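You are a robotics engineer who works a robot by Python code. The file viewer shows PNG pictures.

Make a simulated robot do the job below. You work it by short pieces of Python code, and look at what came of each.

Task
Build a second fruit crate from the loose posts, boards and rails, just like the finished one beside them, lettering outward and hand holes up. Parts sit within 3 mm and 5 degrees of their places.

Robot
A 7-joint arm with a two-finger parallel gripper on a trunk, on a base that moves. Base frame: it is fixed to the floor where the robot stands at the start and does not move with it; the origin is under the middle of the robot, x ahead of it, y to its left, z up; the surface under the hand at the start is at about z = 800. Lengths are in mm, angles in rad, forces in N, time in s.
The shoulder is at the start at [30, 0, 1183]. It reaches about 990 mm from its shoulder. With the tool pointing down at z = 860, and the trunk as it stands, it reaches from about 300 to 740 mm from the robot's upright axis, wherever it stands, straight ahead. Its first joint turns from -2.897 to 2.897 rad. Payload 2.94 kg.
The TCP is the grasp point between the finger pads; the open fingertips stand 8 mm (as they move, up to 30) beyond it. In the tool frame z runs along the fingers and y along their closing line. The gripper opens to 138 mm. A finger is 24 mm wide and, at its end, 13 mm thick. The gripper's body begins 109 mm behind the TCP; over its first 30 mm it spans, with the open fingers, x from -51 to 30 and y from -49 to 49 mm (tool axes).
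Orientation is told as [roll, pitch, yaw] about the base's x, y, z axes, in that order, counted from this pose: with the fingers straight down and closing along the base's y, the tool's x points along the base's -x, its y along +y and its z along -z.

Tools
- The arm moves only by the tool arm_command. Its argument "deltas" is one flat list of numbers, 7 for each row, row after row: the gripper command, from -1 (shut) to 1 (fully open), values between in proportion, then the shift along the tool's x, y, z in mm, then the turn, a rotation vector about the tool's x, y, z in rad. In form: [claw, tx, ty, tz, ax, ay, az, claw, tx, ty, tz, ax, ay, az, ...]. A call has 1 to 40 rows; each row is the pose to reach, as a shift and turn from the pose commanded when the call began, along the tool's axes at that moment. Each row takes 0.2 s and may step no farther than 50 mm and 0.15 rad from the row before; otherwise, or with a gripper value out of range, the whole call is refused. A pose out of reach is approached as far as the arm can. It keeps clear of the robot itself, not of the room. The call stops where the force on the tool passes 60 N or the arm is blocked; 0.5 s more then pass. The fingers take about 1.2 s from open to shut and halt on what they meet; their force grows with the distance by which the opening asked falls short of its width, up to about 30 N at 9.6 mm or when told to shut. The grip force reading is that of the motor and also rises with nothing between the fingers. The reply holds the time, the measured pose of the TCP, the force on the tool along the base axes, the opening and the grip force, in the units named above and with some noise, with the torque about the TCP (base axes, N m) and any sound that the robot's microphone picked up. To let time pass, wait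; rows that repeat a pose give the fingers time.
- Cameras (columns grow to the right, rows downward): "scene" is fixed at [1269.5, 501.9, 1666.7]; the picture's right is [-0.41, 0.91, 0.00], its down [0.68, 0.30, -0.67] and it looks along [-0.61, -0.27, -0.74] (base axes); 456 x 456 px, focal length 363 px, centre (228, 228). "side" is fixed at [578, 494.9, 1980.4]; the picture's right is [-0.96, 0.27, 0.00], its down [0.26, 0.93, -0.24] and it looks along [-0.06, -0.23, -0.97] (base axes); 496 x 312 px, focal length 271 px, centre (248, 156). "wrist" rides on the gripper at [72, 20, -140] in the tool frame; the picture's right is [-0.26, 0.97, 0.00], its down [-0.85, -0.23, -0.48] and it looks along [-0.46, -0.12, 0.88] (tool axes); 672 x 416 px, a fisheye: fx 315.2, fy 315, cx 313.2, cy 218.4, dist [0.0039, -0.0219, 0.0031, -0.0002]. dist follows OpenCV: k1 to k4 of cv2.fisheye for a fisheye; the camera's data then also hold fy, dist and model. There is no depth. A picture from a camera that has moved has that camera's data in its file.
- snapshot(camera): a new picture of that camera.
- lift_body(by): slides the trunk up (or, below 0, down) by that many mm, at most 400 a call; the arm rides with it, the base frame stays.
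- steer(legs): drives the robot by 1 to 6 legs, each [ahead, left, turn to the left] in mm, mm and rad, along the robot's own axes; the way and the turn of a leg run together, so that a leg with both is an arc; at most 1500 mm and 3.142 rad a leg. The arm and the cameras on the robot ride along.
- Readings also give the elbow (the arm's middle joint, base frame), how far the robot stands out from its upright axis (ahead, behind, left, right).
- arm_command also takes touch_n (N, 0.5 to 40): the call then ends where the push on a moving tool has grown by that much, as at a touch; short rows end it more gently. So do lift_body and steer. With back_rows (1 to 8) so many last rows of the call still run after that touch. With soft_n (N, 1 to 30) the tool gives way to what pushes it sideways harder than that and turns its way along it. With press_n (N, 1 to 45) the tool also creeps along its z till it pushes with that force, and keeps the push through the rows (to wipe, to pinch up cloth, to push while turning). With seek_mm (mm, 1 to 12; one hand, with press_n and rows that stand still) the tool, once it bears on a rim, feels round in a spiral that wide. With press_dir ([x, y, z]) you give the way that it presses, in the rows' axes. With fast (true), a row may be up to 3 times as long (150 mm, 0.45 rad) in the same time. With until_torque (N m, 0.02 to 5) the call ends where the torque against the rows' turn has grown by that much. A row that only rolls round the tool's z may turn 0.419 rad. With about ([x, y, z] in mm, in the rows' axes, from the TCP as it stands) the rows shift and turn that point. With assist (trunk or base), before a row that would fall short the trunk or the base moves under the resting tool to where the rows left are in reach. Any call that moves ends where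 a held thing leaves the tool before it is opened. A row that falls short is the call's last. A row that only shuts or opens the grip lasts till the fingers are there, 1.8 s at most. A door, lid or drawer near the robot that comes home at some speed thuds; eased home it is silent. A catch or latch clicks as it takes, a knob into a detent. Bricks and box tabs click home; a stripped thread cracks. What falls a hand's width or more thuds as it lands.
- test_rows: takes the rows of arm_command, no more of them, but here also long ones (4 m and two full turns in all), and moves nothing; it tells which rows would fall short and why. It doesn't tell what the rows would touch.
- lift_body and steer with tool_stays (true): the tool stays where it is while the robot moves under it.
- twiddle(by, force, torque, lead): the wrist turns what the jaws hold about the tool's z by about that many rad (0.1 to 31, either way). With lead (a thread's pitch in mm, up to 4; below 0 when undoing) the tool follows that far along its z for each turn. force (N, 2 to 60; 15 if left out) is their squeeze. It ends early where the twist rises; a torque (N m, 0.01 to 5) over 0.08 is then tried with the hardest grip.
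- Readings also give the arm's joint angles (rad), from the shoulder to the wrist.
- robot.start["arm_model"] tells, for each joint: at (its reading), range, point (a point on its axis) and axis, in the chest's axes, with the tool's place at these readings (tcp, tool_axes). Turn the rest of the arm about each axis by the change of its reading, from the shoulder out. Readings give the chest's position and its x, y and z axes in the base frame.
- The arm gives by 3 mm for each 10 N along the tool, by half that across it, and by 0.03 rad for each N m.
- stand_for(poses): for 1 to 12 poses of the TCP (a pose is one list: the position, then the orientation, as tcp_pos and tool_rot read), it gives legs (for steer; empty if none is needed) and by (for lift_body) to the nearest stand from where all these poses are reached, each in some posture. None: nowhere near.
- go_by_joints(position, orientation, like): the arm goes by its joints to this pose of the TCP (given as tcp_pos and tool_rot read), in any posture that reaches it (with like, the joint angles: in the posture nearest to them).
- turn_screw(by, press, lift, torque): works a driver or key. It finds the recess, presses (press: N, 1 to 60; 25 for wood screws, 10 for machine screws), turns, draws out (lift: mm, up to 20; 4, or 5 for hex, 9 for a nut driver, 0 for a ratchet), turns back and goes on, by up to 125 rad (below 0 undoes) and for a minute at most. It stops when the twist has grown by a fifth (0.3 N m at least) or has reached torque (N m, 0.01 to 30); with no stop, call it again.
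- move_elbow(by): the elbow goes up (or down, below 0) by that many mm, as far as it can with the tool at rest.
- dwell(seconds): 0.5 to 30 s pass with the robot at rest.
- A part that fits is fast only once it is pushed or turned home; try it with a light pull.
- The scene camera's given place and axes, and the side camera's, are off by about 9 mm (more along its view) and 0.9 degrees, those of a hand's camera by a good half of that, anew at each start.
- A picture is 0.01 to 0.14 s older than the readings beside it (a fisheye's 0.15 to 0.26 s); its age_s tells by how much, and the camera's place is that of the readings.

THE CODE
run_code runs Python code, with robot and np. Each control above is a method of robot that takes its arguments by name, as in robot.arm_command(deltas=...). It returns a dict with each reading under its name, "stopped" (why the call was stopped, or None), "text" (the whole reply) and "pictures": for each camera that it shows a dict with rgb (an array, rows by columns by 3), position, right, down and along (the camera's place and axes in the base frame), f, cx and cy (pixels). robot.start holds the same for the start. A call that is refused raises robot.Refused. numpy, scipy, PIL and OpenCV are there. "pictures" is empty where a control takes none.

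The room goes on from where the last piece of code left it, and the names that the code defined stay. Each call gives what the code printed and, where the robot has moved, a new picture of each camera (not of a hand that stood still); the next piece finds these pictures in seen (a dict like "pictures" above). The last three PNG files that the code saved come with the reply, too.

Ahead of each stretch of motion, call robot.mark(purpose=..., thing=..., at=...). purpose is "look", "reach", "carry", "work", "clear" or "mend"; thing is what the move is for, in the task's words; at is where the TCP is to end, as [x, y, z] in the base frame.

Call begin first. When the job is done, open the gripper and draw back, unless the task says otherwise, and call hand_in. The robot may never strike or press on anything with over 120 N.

Request:
begin()

```text
The code runs in /workdir/runs/start0.
t: 0.0
tcp_pos: [445.1, -152.1, 1137.4]
tool_rot: [-0.001, 0.001, 0.001]
ft_force: [1.0, -0.7, 0.3]
ft_torque: [-0.02, -0.01, -0.01]
width: 138.1
finger_force: 0.0
joint angles: [0.391, 0.216, 0.047, 1.791, -0.01, 1.134, -0.342]
elbow: [134.0, -41.3, 1530.0]
trunk travel left (down, up): [-403.0, 50.0]
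robot x, y, heading: [-3.3, 0.6, 0.006]
stands out: [496.0, 283.0, 283.0, 283.0]
chest position: [-0.0, -0.3, 1182.5]
chest axes: [[1.0, 0.0, 0.0], [0.0, 1.0, 0.0], [0.0, 0.0, 1.0]]
at 0 s; pictures: scene, wrist, side
```

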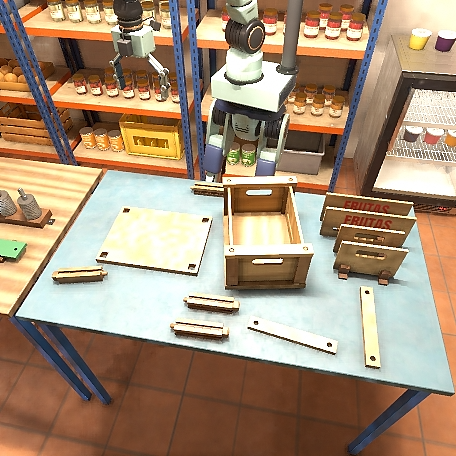

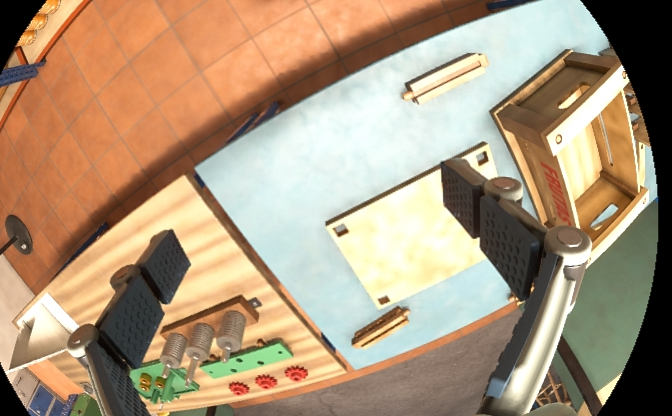

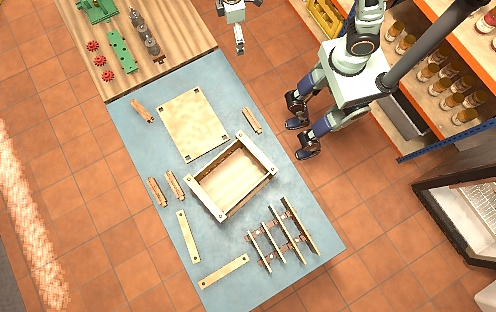

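```python
import numpy as np, cv2
from PIL import Image
print(robot.start.keys())
for k,v in robot.start.items():
    if k!='pictures': print(k, v)
for c,p in robot.start['pictures'].items():
    print(c, {k:v for k,v in p.items() if k!='rgb'})
def up(img, box, s, name):
    x0,y0,x1,y1=box
    im=Image.fromarray(img[y0:y1,x0:x1]).resize(((x1-x0)*s,(y1-y0)*s),Image.BICUBIC)
    im.save(name)
P0=robot.start['pictures']
up(P0['scene']['rgb'],(0,150,456,400),3,'scene.png')
up(P0['side']['rgb'],(90,40,360,312),5,'side.png')
up(P0['wrist']['rgb'],(300,0,672,416),3,'wrist.png')
```

```text
dict_keys(['stopped', 'text', 't', 'tcp_pos', 'tool_rot', 'ft_force', 'ft_torque', 'width', 'finger_force', 'joint angles', 'elbow', 'trunk travel left (down, up)', 'robot x, y, heading', 'stands out', 'chest position', 'chest axes', 'pictures', 'arm_model'])
stopped None
text t: 0.0
tcp_pos: [445.1, -152.1, 1137.4]
tool_rot: [-0.001, 0.001, 0.001]
ft_force: [1.0, -0.7, 0.3]
ft_torque: [-0.02, -0.01, -0.01]
width: 138.1
finger_force: 0.0
joint angles: [0.391, 0.216, 0.047, 1.791, -0.01, 1.134, -0.342]
elbow: [134.0, -41.3, 1530.0]
trunk travel left (down, up): [-403.0, 50.0]
robot x, y, heading: [-3.3, 0.6, 0.006]
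stands out: [496.0, 283.0, 283.0, 283.0]
chest position: [-0.0, -0.3, 1182.5]
chest axes: [[1.0, 0.0, 0.0], [0.0, 1.0, 0.0], [0.0, 0.0, 1.0]]
t 0.0
tcp_pos [445.1, -152.1, 1137.4]
tool_rot [-0.001, 0.001, 0.001]
ft_force [1.0, -0.7, 0.3]
ft_torque [-0.02, -0.01, -0.01]
width 138.1
finger_force 0.0
joint angles [0.391, 0.216, 0.047, 1.791, -0.01, 1.134, -0.342]
elbow [134.0, -41.3, 1530.0]
trunk travel left (down, up) [-403.0, 50.0]
robot x, y, heading [-3.3, 0.6, 0.006]
stands out [496.0, 283.0, 283.0, 283.0]
chest position [-0.0, -0.3, 1182.5]
chest axes [[1.0, 0.0, 0.0], [0.0, 1.0, 0.0], [0.0, 0.0, 1.0]]
arm_model {'at': [0.39165, 0.21642, 0.04677, 1.79123, -0.011, 1.13411, -0.34121], 'range': [[-2.86234, 2.86234], [-1.46608, 2.05949], [-2.56563, 2.56563], [0.03491, 2.56563], [-2.86234, 2.86234], [-2.00713, 2.00713], [-3.00197, 3.00197]], 'point': [[30.0, 0.0, -140.0], [30.0, 0.0, 0.0], [51.5, -8.9, 105.5], [132.9, -40.8, 344.3], [242.1, -79.9, 327.9], [445.3, -152.1, 227.2], [445.3, -152.1, 157.2]], 'axis': [[0.0, 0.0, -1.0], [0.3817, 0.9243, 0.0], [0.1985, -0.082, 0.9767], [0.3391, 0.9407, 0.01], [0.8539, -0.3032, -0.423], [0.3347, 0.9423, 0.0], [0.0, 0.0, -1.0]], 'slides': [False, False, False, False, False, False, False], 'tcp': [445.3, -152.1, -44.8], 'tool_axes': [[-1.0, 0.0, 0.0], [0.0, 1.0, 0.0], [0.0, 0.0, -1.0]]}
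scene {'position': array([1269.5,  501.9, 1666.7]), 'right': array([-0.4053,  0.9142,  0.    ]), 'down': array([ 0.6775,  0.3004, -0.6714]), 'along': array([-0.6138, -0.2722, -0.7411]), 'f': 363.3, 'cx': 228.0, 'cy': 228.0, 'age_s': 0.089}
wrist {'position': array([ 371.9, -132.7, 1277.7]), 'right': array([2.639e-01, 9.646e-01, 7.000e-04]), 'down': array([ 0.8488, -0.2326,  0.4749]), 'along': array([ 0.4583, -0.1248, -0.88  ]), 'f': 315.2, 'cx': 313.2, 'cy': 218.4, 'fy': 315.0, 'dist': array([ 0.0039, -0.0219,  0.0031, -0.0002]), 'model': 'fisheye', 'age_s': 0.2}
side {'position': array([ 578. ,  494.9, 1980.4]), 'right': array([-0.9634,  0.2679,  0.    ]), 'down': array([ 0.26  ,  0.9348, -0.2418]), 'along': array([-0.0648, -0.2329, -0.9703]), 'f': 270.7, 'cx': 248.0, 'cy': 156.0, 'age_s': 0.114}
at 0 s; pictures: scene.png, side.png, wrist.png
```

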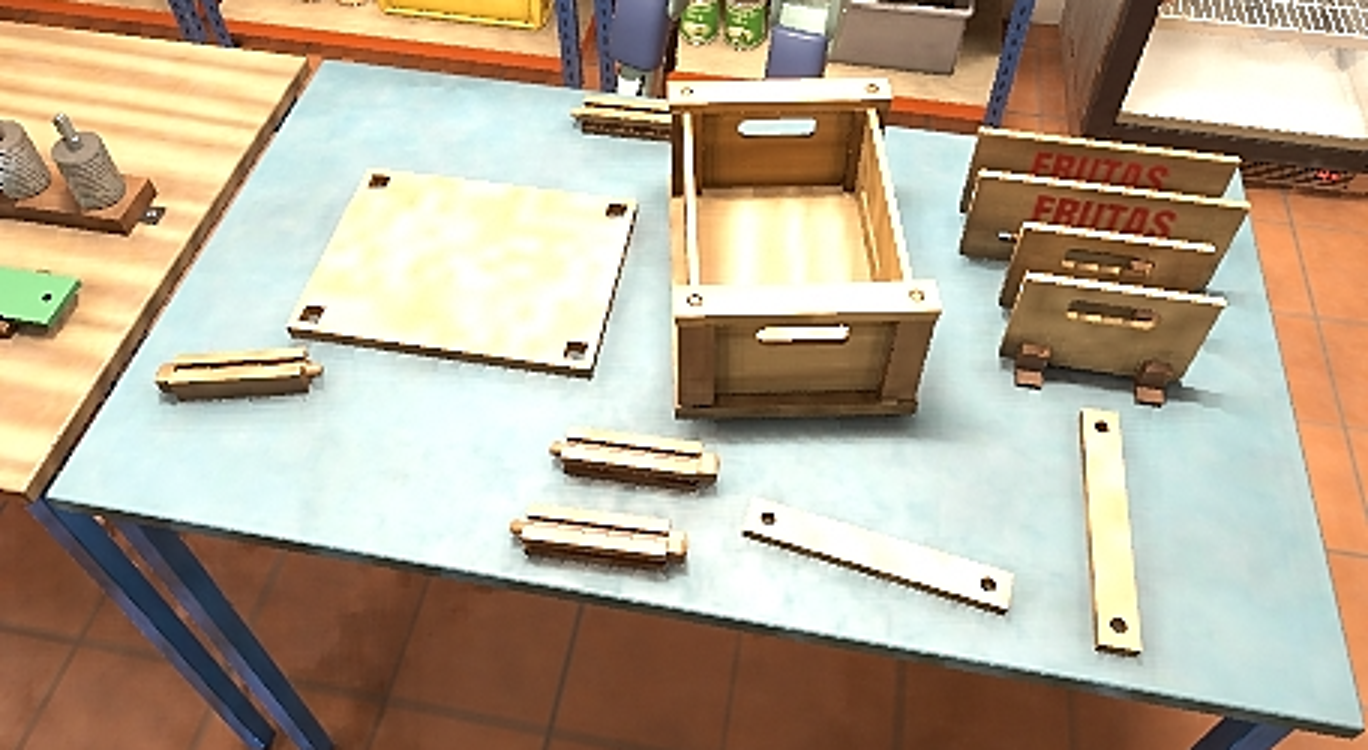

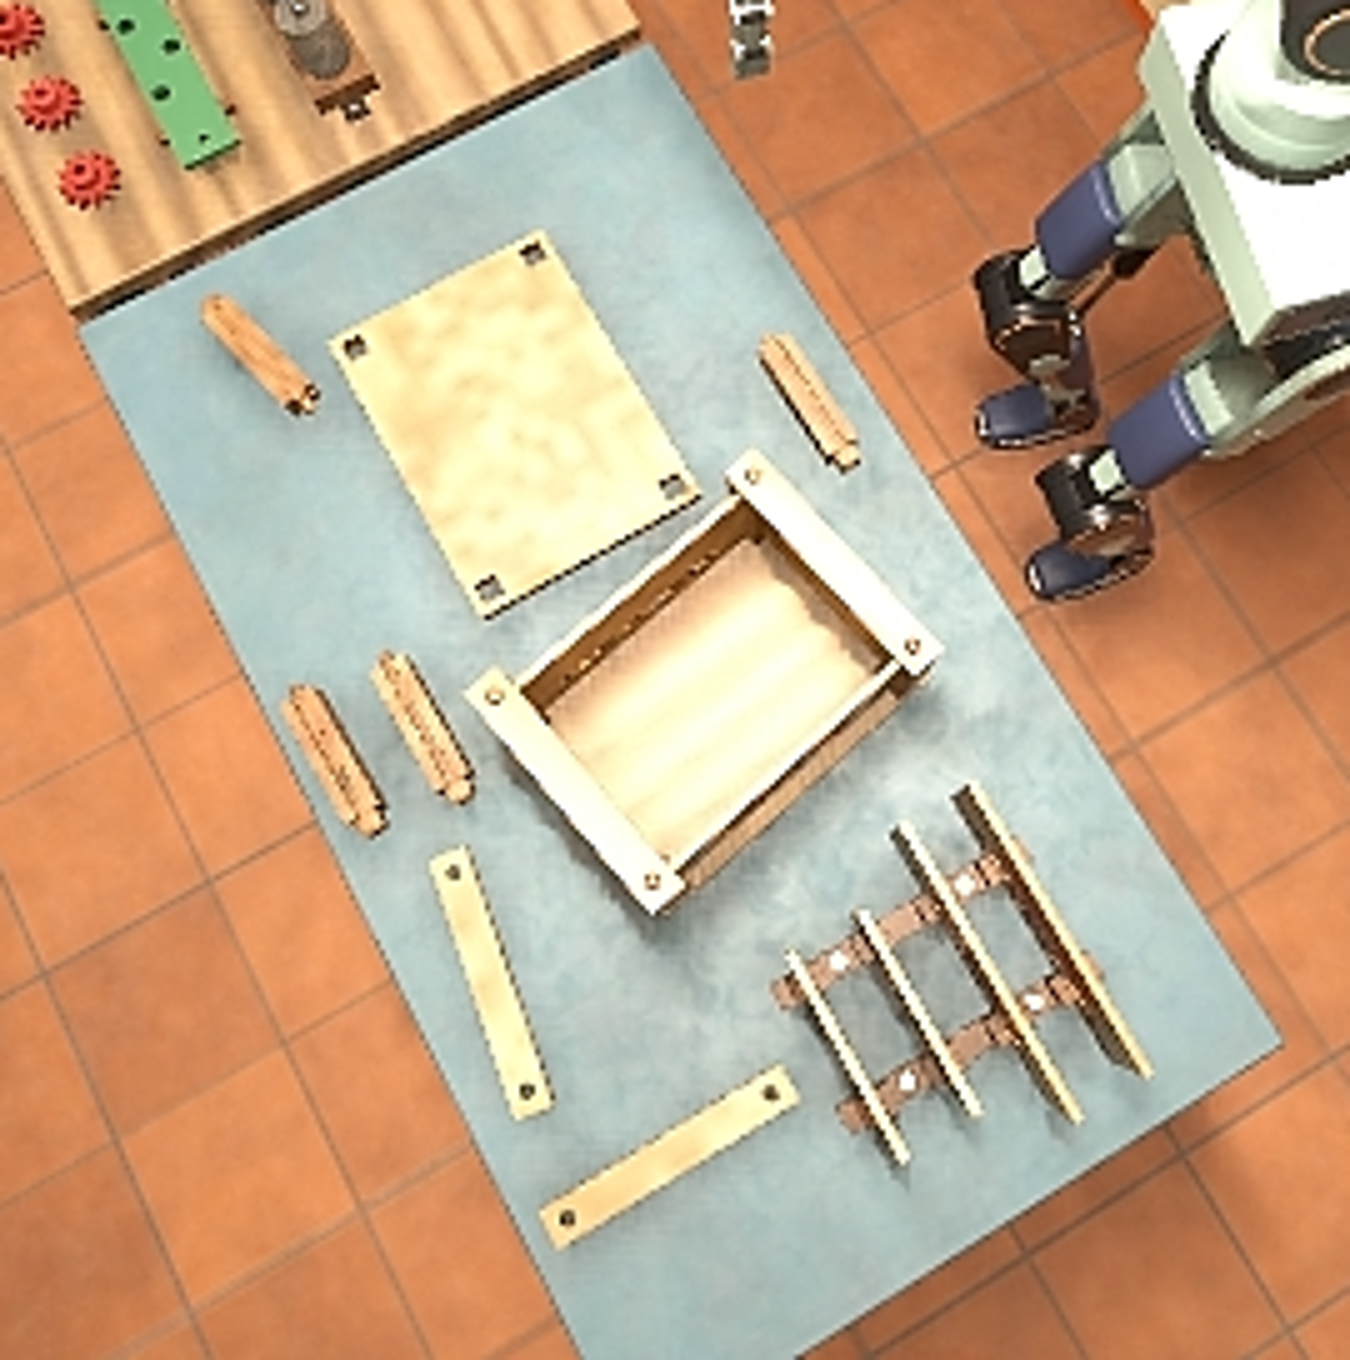

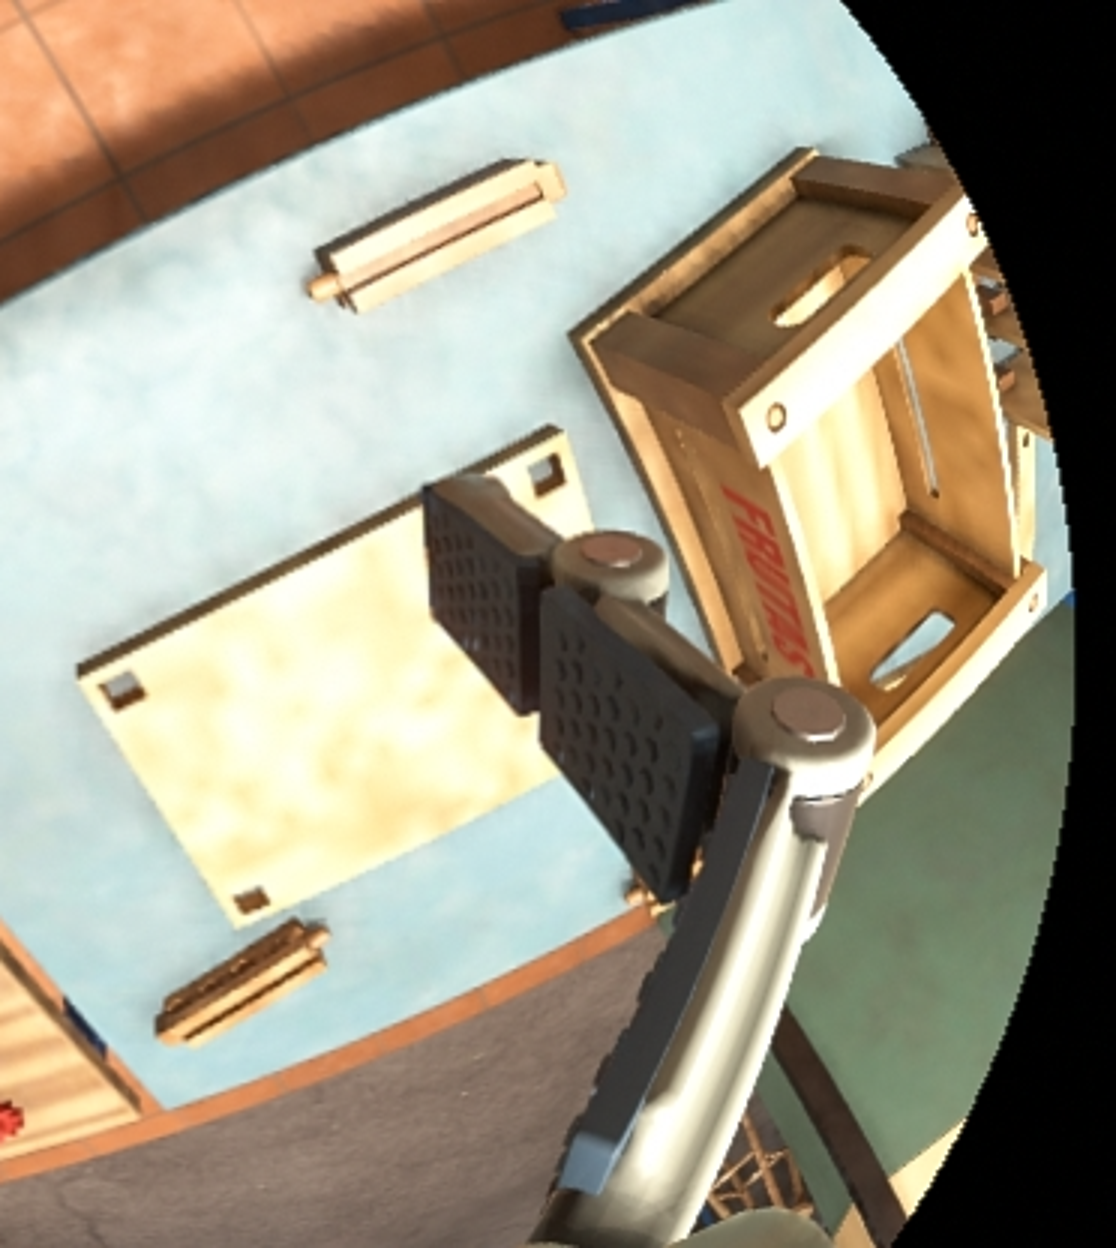

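```python
import time
def ray(p,u,v):
    x=(u-p['cx'])/p['f']; y=(v-p['cy'])/p.get('fy',p['f'])
    if p.get('model')=='fisheye':
        rd=np.hypot(x,y); k=p['dist']; th=rd
        for _ in range(20):
            t2=th*th
            f=th*(1+k[0]*t2+k[1]*t2**2+k[2]*t2**3+k[3]*t2**4)-rd
            df=1+3*k[0]*t2+5*k[1]*t2**2+7*k[2]*t2**3+9*k[3]*t2**4
            th-=f/df
        s=np.sin(th)/max(rd,1e-9)
        d=np.array(p['right'])*x*s+np.array(p['down'])*y*s+np.array(p['along'])*np.cos(th)
    else:
        d=np.array(p['right'])*x+np.array(p['down'])*y+np.array(p['along'])
    return d/np.linalg.norm(d)
def onz(p,u,v,z):
    d=ray(p,u,v); o=np.array(p['position']); return o+d*(z-o[2])/d[2]
def proj(p,X):
    X=np.asarray(X,float); d=X-np.array(p['position'])
    x=d@np.array(p['right']); y=d@np.array(p['down']); z=d@np.array(p['along'])
    if p.get('model')=='fisheye':
        r=np.hypot(x,y); th=np.arctan2(r,z); k=p['dist']; t2=th*th
        rd=th*(1+k[0]*t2+k[1]*t2**2+k[2]*t2**3+k[3]*t2**4)
        s=rd/np.maximum(r,1e-9)
        return np.stack([p['cx']+p['f']*x*s,p['cy']+p['fy']*y*s],-1)
    return np.stack([p['cx']+p['f']*x/z,p['cy']+p['f']*y/z],-1)
def avgsnap(cam,n=6):
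    ps=[robot.snapshot(camera=cam) for _ in range(n)]
    ps=[q['pictures'][cam] for q in ps]
    p=dict(ps[-1]); p['rgb']=np.mean([q['rgb'].astype(float) for q in ps],0).round().astype(np.uint8)
    for k in ['position','right','down','along']:
        p[k]=np.mean([q[k] for q in ps],0)
    return p
def ortho(p,z,xr,yr,res=0.5):
    # top view: image up = +x, image left = +y
    xs=np.arange(xr[1],xr[0],-res); ys=np.arange(yr[1],yr[0],-res)
    X,Y=np.meshgrid(xs,ys,indexing='ij')
    uv=proj(p,np.stack([X,Y,np.full_like(X,z)],-1)).astype(np.float32)
    return cv2.remap(p['rgb'],uv[...,0],uv[...,1],cv2.INTER_CUBIC)
def grid(img,xr,yr,res,step=50):
    img=img.copy()
    for x in np.arange(np.ceil(xr[0]/step)*step,xr[1],step):
        r=int(round((xr[1]-x)/res)); cv2.line(img,(0,r),(12,r),(255,0,0),1); cv2.putText(img,str(int(x)),(14,r+4),0,0.4,(255,0,0),1)
        for y in np.arange(np.ceil(yr[0]/step)*step,yr[1],step):
            c=int(round((yr[1]-y)/res)); cv2.drawMarker(img,(c,r),(255,0,0),cv2.MARKER_CROSS,5,1)
    for y in np.arange(np.ceil(yr[0]/step)*step,yr[1],step):
        c=int(round((yr[1]-y)/res)); cv2.line(img,(c,0),(c,12),(255,0,0),1); cv2.putText(img,str(int(y)),(c-12,24),0,0.4,(255,0,0),1)
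    return img
A={c:avgsnap(c,8) for c in ['scene','side','wrist']}
xr=(250,1000); yr=(-300,900)
for c in A:
    Image.fromarray(grid(ortho(A[c],810,xr,yr,0.8),xr,yr,0.8)).save(c+'_o.png')
print(robot.snapshot(camera='scene')['text'])
```

```text
taken
at 0 s; pictures: scene_o.png, side_o.png, wrist_o.png
```

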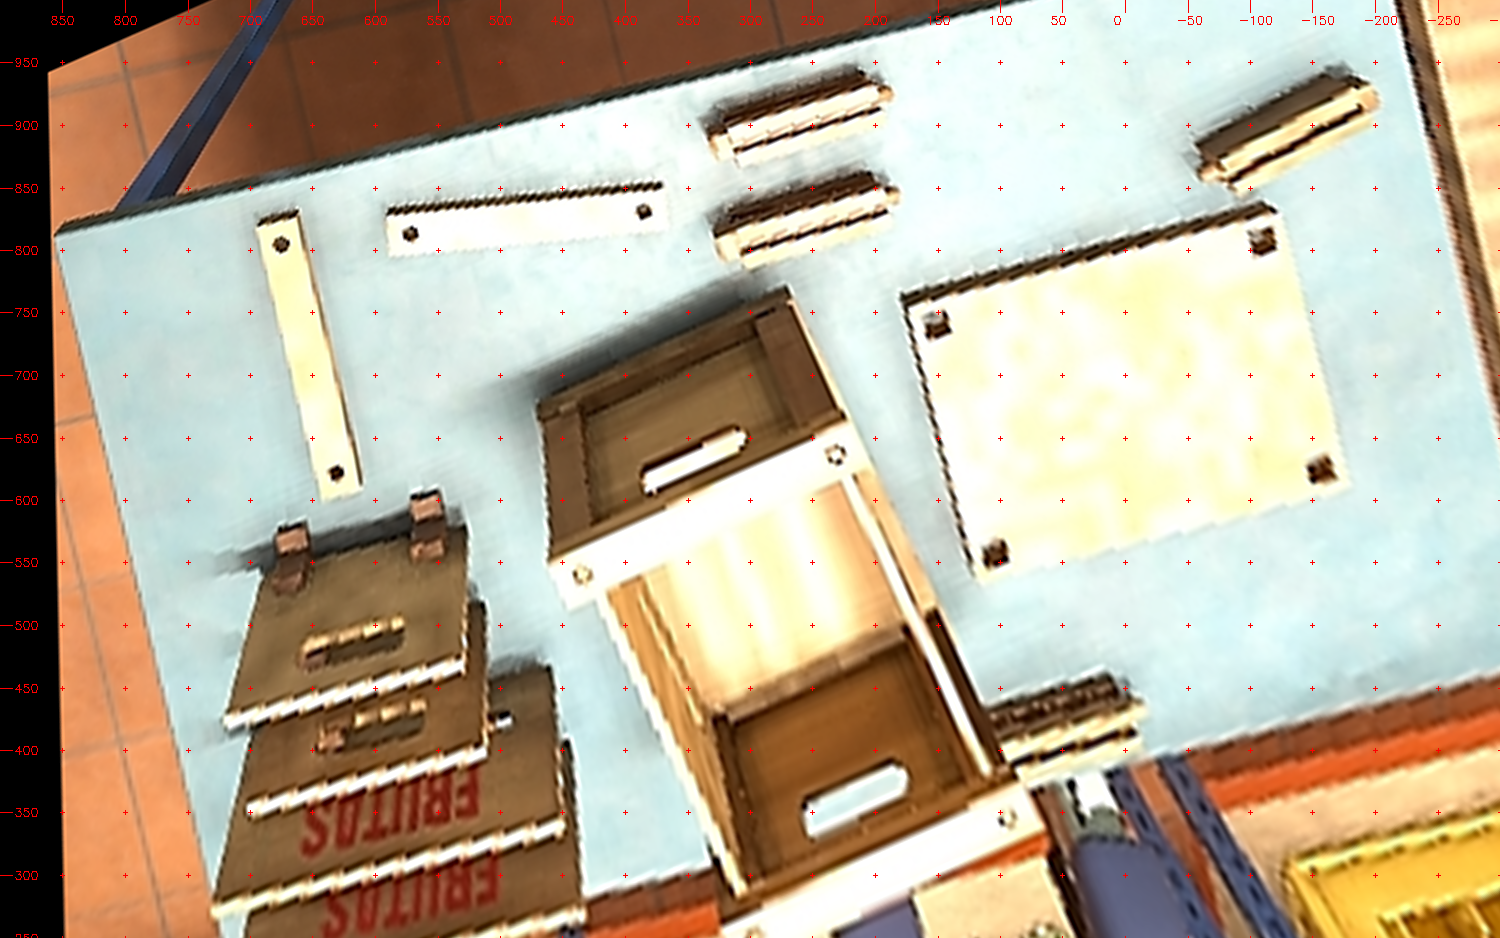

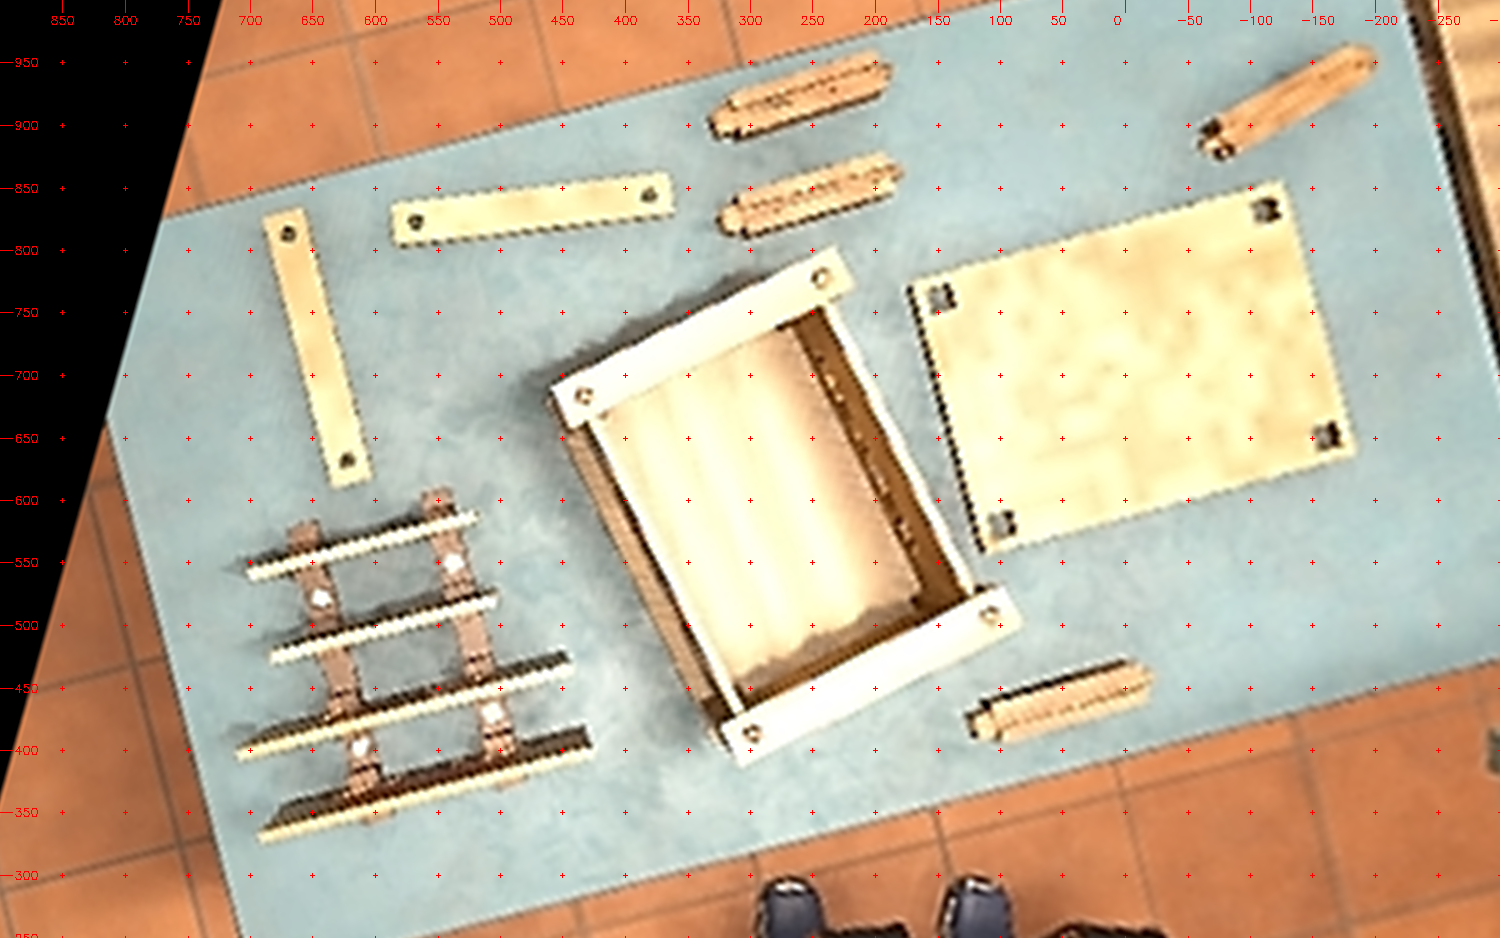

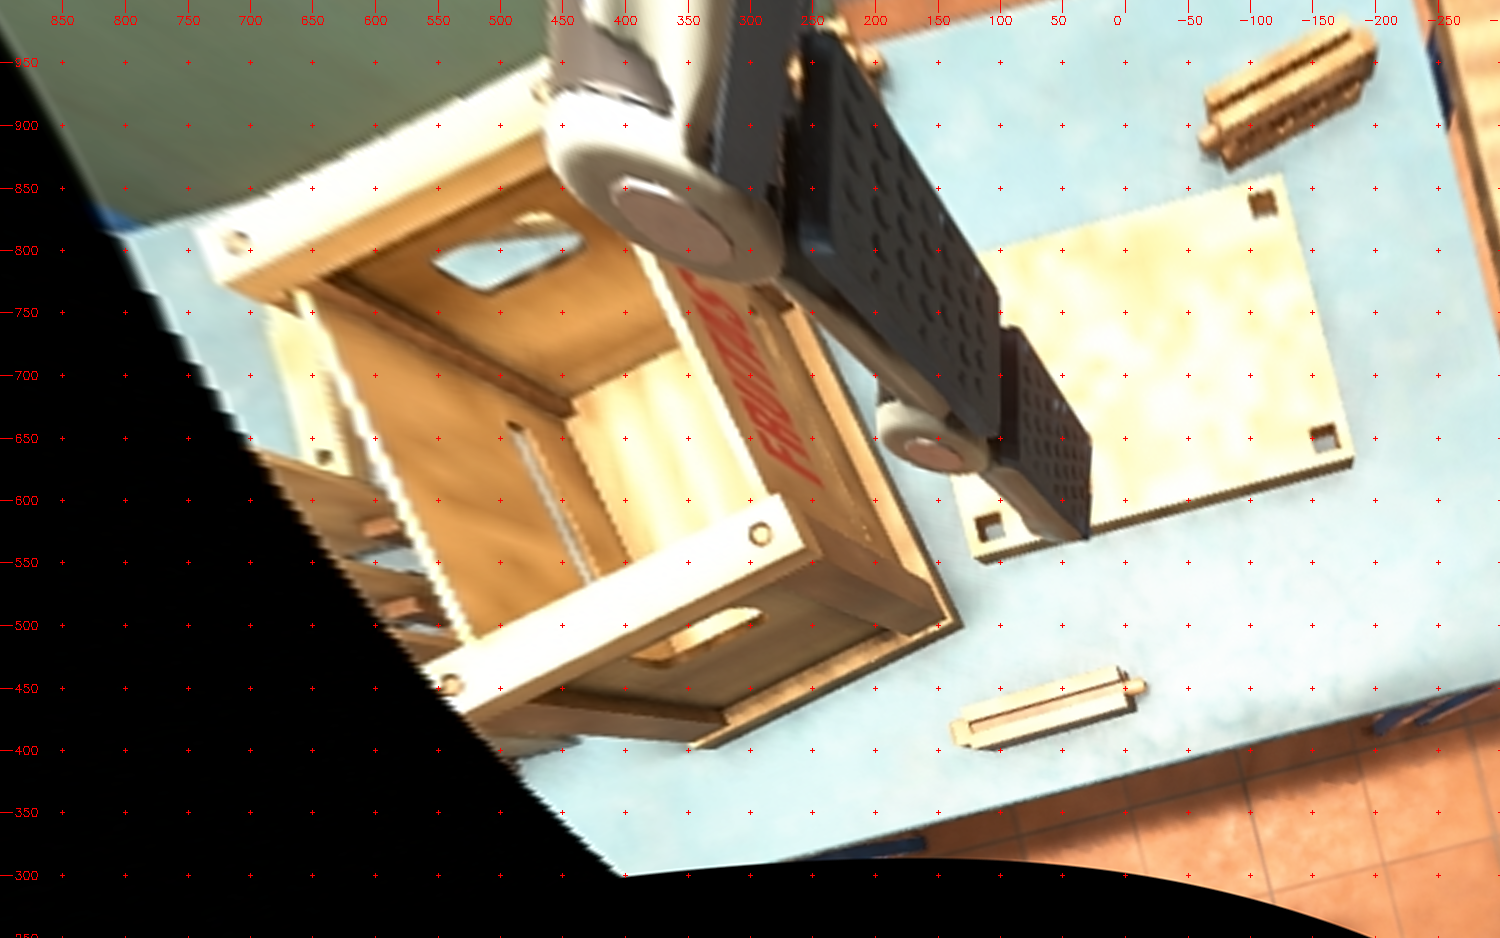

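```python
def crop(p,box,s,interp=Image.LANCZOS):
    x0,y0,x1,y1=box
    return Image.fromarray(p['rgb'][y0:y1,x0:x1]).resize(((x1-x0)*s,(y1-y0)*s),interp)
def sheet(ims,cols,name):
    w=max(i.width for i in ims); h=max(i.height for i in ims)
    rows=(len(ims)+cols-1)//cols
    S=Image.new('RGB',(w*cols,h*rows))
    for k,i in enumerate(ims): S.paste(i,((k%cols)*w,(k//cols)*h))
    S.save(name)
sheet([crop(A['scene'],(180,170,250,210),10),crop(A['scene'],(45,255,115,295),10),crop(A['scene'],(175,285,245,325),10),crop(A['scene'],(165,308,235,348),10)],2,'a.png')
sheet([crop(A['wrist'],(395,45,495,110),8),crop(A['wrist'],(335,295,435,360),8)],2,'b.png')
crop(A['side'],(260,0,496,312),4).save('c.png')
for uv in [(286,124),(296,156),(309,120),(320,150)]: print(onz(A['side'],*uv,40))
print('fridge',[onz(A['side'],*uv,z).round() for uv,z in [((412,183),900),((440,240),0),((412,183),0),((496,290),0)]])
print('fridge sc',[onz(A['scene'],*uv,z).round() for uv,z in [((366,197),0),((456,215),0)]])
```

```text
[ 102.49147361 -135.19399587   40.        ]
[106.79212187 124.1452331   40.        ]
[ -76.57027241 -119.0841123    40.        ]
[-79.17286703 128.18333152  40.        ]
fridge [array([-98., 519., 900.]), array([-686.,  963.,    0.]), array([-662.,  540.,    0.]), array([-910., 1358.,    0.])]
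fridge sc [array([-743.,  622.,    0.]), array([-805., 1178.,    0.])]
at 0 s; pictures: a.png, b.png, c.png
```

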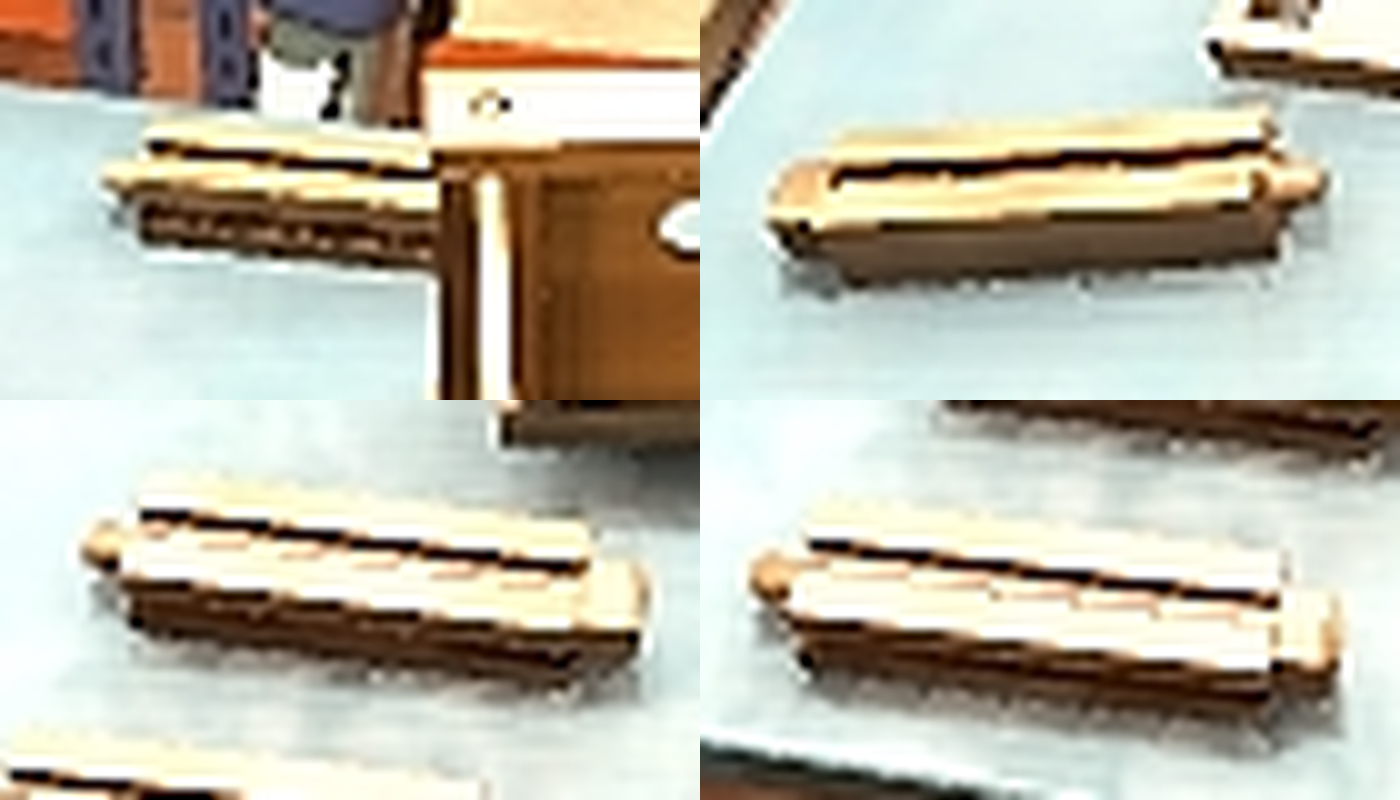

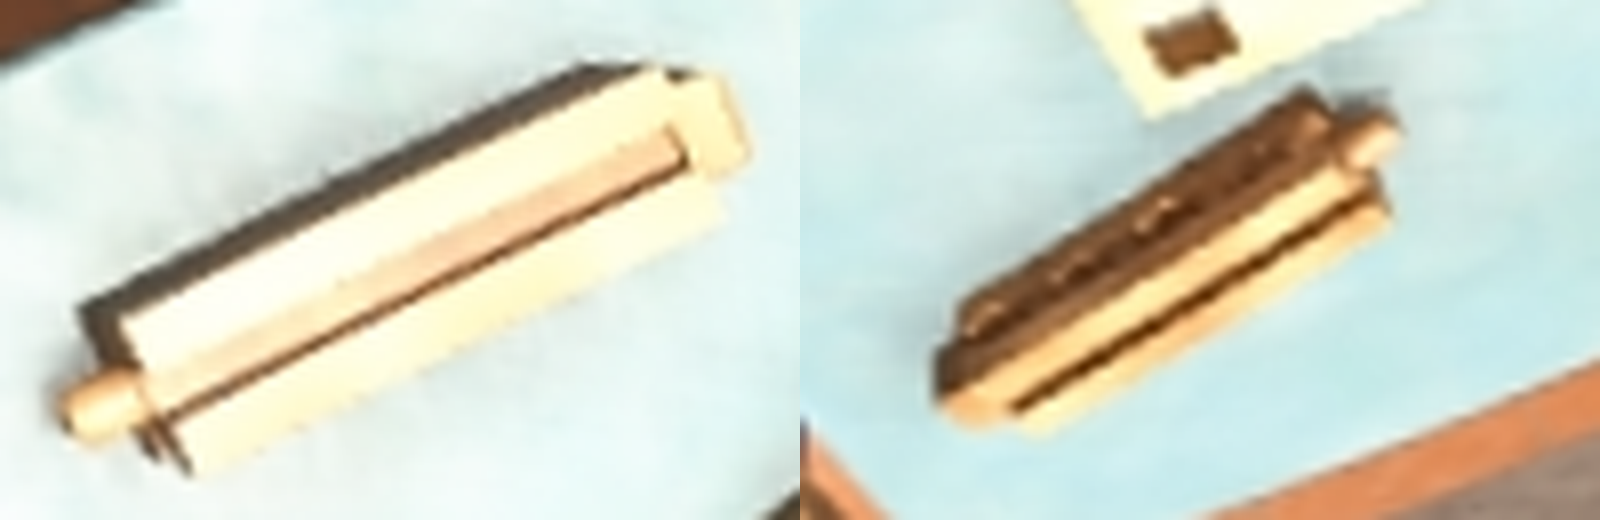

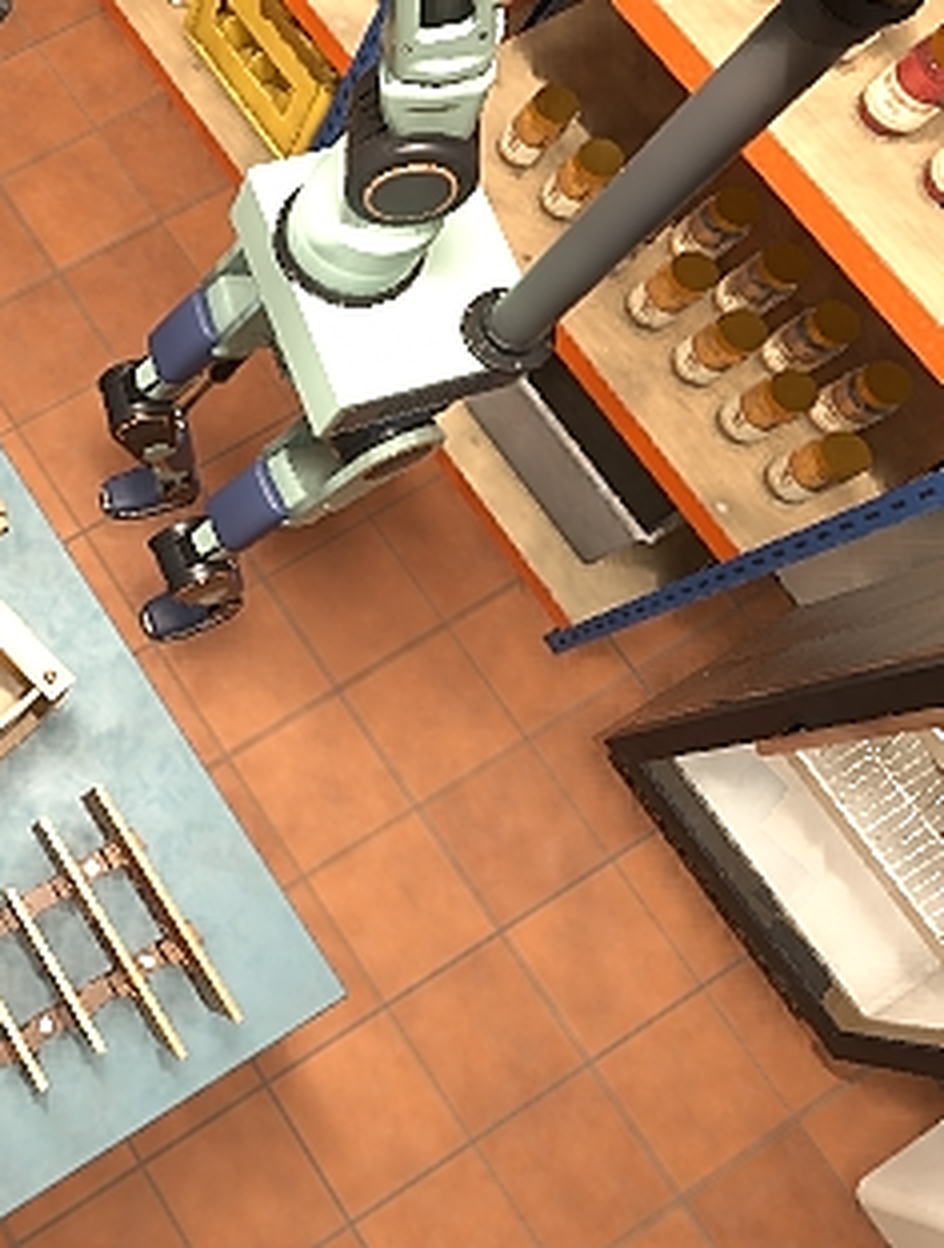

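```python
from scipy.spatial.transform import Rotation as Rot, Slerp
R0=np.diag([-1.,1,-1])
def R_of(rpy): return Rot.from_euler('xyz',rpy).as_matrix()@R0
def rpy_of(R): return Rot.from_matrix(R@R0.T).as_euler('xyz')
TH=np.radians(14.0)
U=np.array([np.cos(TH),np.sin(TH),0]); V=np.array([-np.sin(TH),np.cos(TH),0]); Z=np.array([0,0,1.])
def uvz(u,v,z): return u*U+v*V+z*Z
def touv(p): return np.array([p[0]*U[0]+p[1]*U[1],p[0]*V[0]+p[1]*V[1]]+list(p[2:]))
def Rpost(a,n,al):
    z=-(np.cos(al)*n+np.sin(al)*a); x=np.sin(al)*n-np.cos(al)*a
    return np.stack([x,np.cross(z,x),z],1)
def Rdown(xdir):
    x=np.array(xdir,float); x/=np.linalg.norm(x); z=-Z
    return np.stack([x,np.cross(z,x),z],1)
def pose6(p,R): return [float(x) for x in list(p)+list(rpy_of(R))]
al=np.radians(50)
tests={'post4':[pose6([925,260,830],Rpost(-V,Z,al))],
'post3':[pose6([845,255,830],Rpost(-V,Z,al))],
'rail1':[pose6([832,475,830],Rdown(V))],
'FL':[pose6([762,148,900],Rpost(Z,-V,al))],
'post2':[pose6([915,-130,830],Rpost(np.array([-.48,.877,0]),Z,al))],
'post1':[pose6([435,60,830],Rpost(-V,Z,al))]}
for k,v in tests.items():
    r=robot.stand_for(poses=v); print(k,r['text'])
print(r.keys())
```

```text
post4 legs: [[450.0, 0.0, 0.0], [0.0, 0.0, 0.524]]
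by: -400.0
post3 legs: [[375.0, 0.0, 0.0]]
by: -400.0
rail1 legs: [[375.0, 300.0, 0.0], [0.0, 0.0, 0.524]]
by: -400.0
FL legs: [[225.0, 0.0, 0.0]]
by: 0.0
post2 legs: [[225.0, 0.0, 0.0]]
by: -100.0
post1 legs: []
by: 0.0
dict_keys(['stopped', 'text', 'legs', 'by', 'pictures'])
at 0 s; pictures: scene, wrist, side
```

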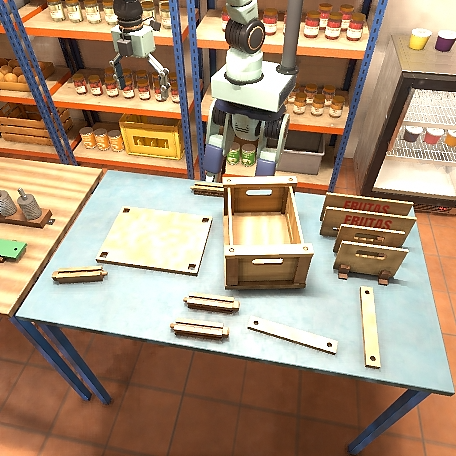

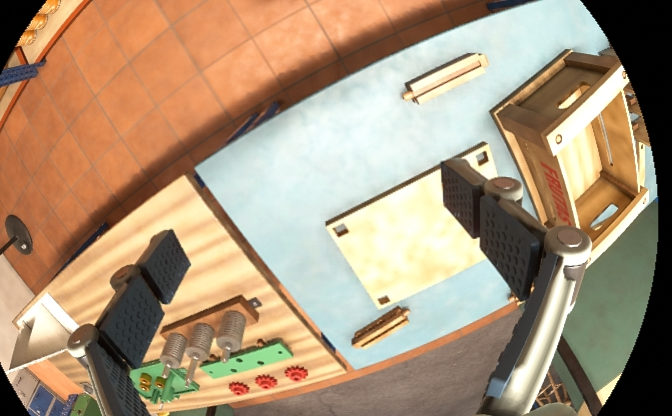

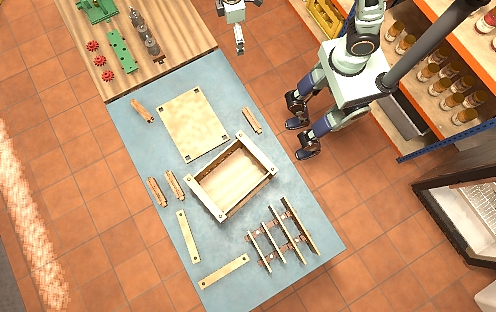

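```python
def ortho_uv(p,z,ur,vr,res=0.5):
    us=np.arange(ur[1],ur[0],-res); vs=np.arange(vr[1],vr[0],-res)
    Uu,Vv=np.meshgrid(us,vs,indexing='ij')
    X=Uu[...,None]*U+Vv[...,None]*V+z*Z
    uv=proj(p,X).astype(np.float32)
    back=((X-np.array(p['position']))@np.array(p['along']))<=0
    uv[back]=-10
    return cv2.remap(p['rgb'],uv[...,0],uv[...,1],cv2.INTER_CUBIC)
ur=(-900,2600); vr=(-1200,1800)
sheet([Image.fromarray(grid(ortho_uv(A[c],0,ur,vr,5),ur,vr,5,250)) for c in A],3,'a.png')
ur=(330,1030); vr=(-520,680)
Image.fromarray(grid(ortho_uv(A['wrist'],800,ur,vr,0.8),ur,vr,0.8)).save('b.png')
Image.fromarray(grid(ortho_uv(A['side'],800,ur,vr,0.8),ur,vr,0.8)).save('c.png')
```

```text
at 0 s; pictures: a.png, b.png, c.png
```

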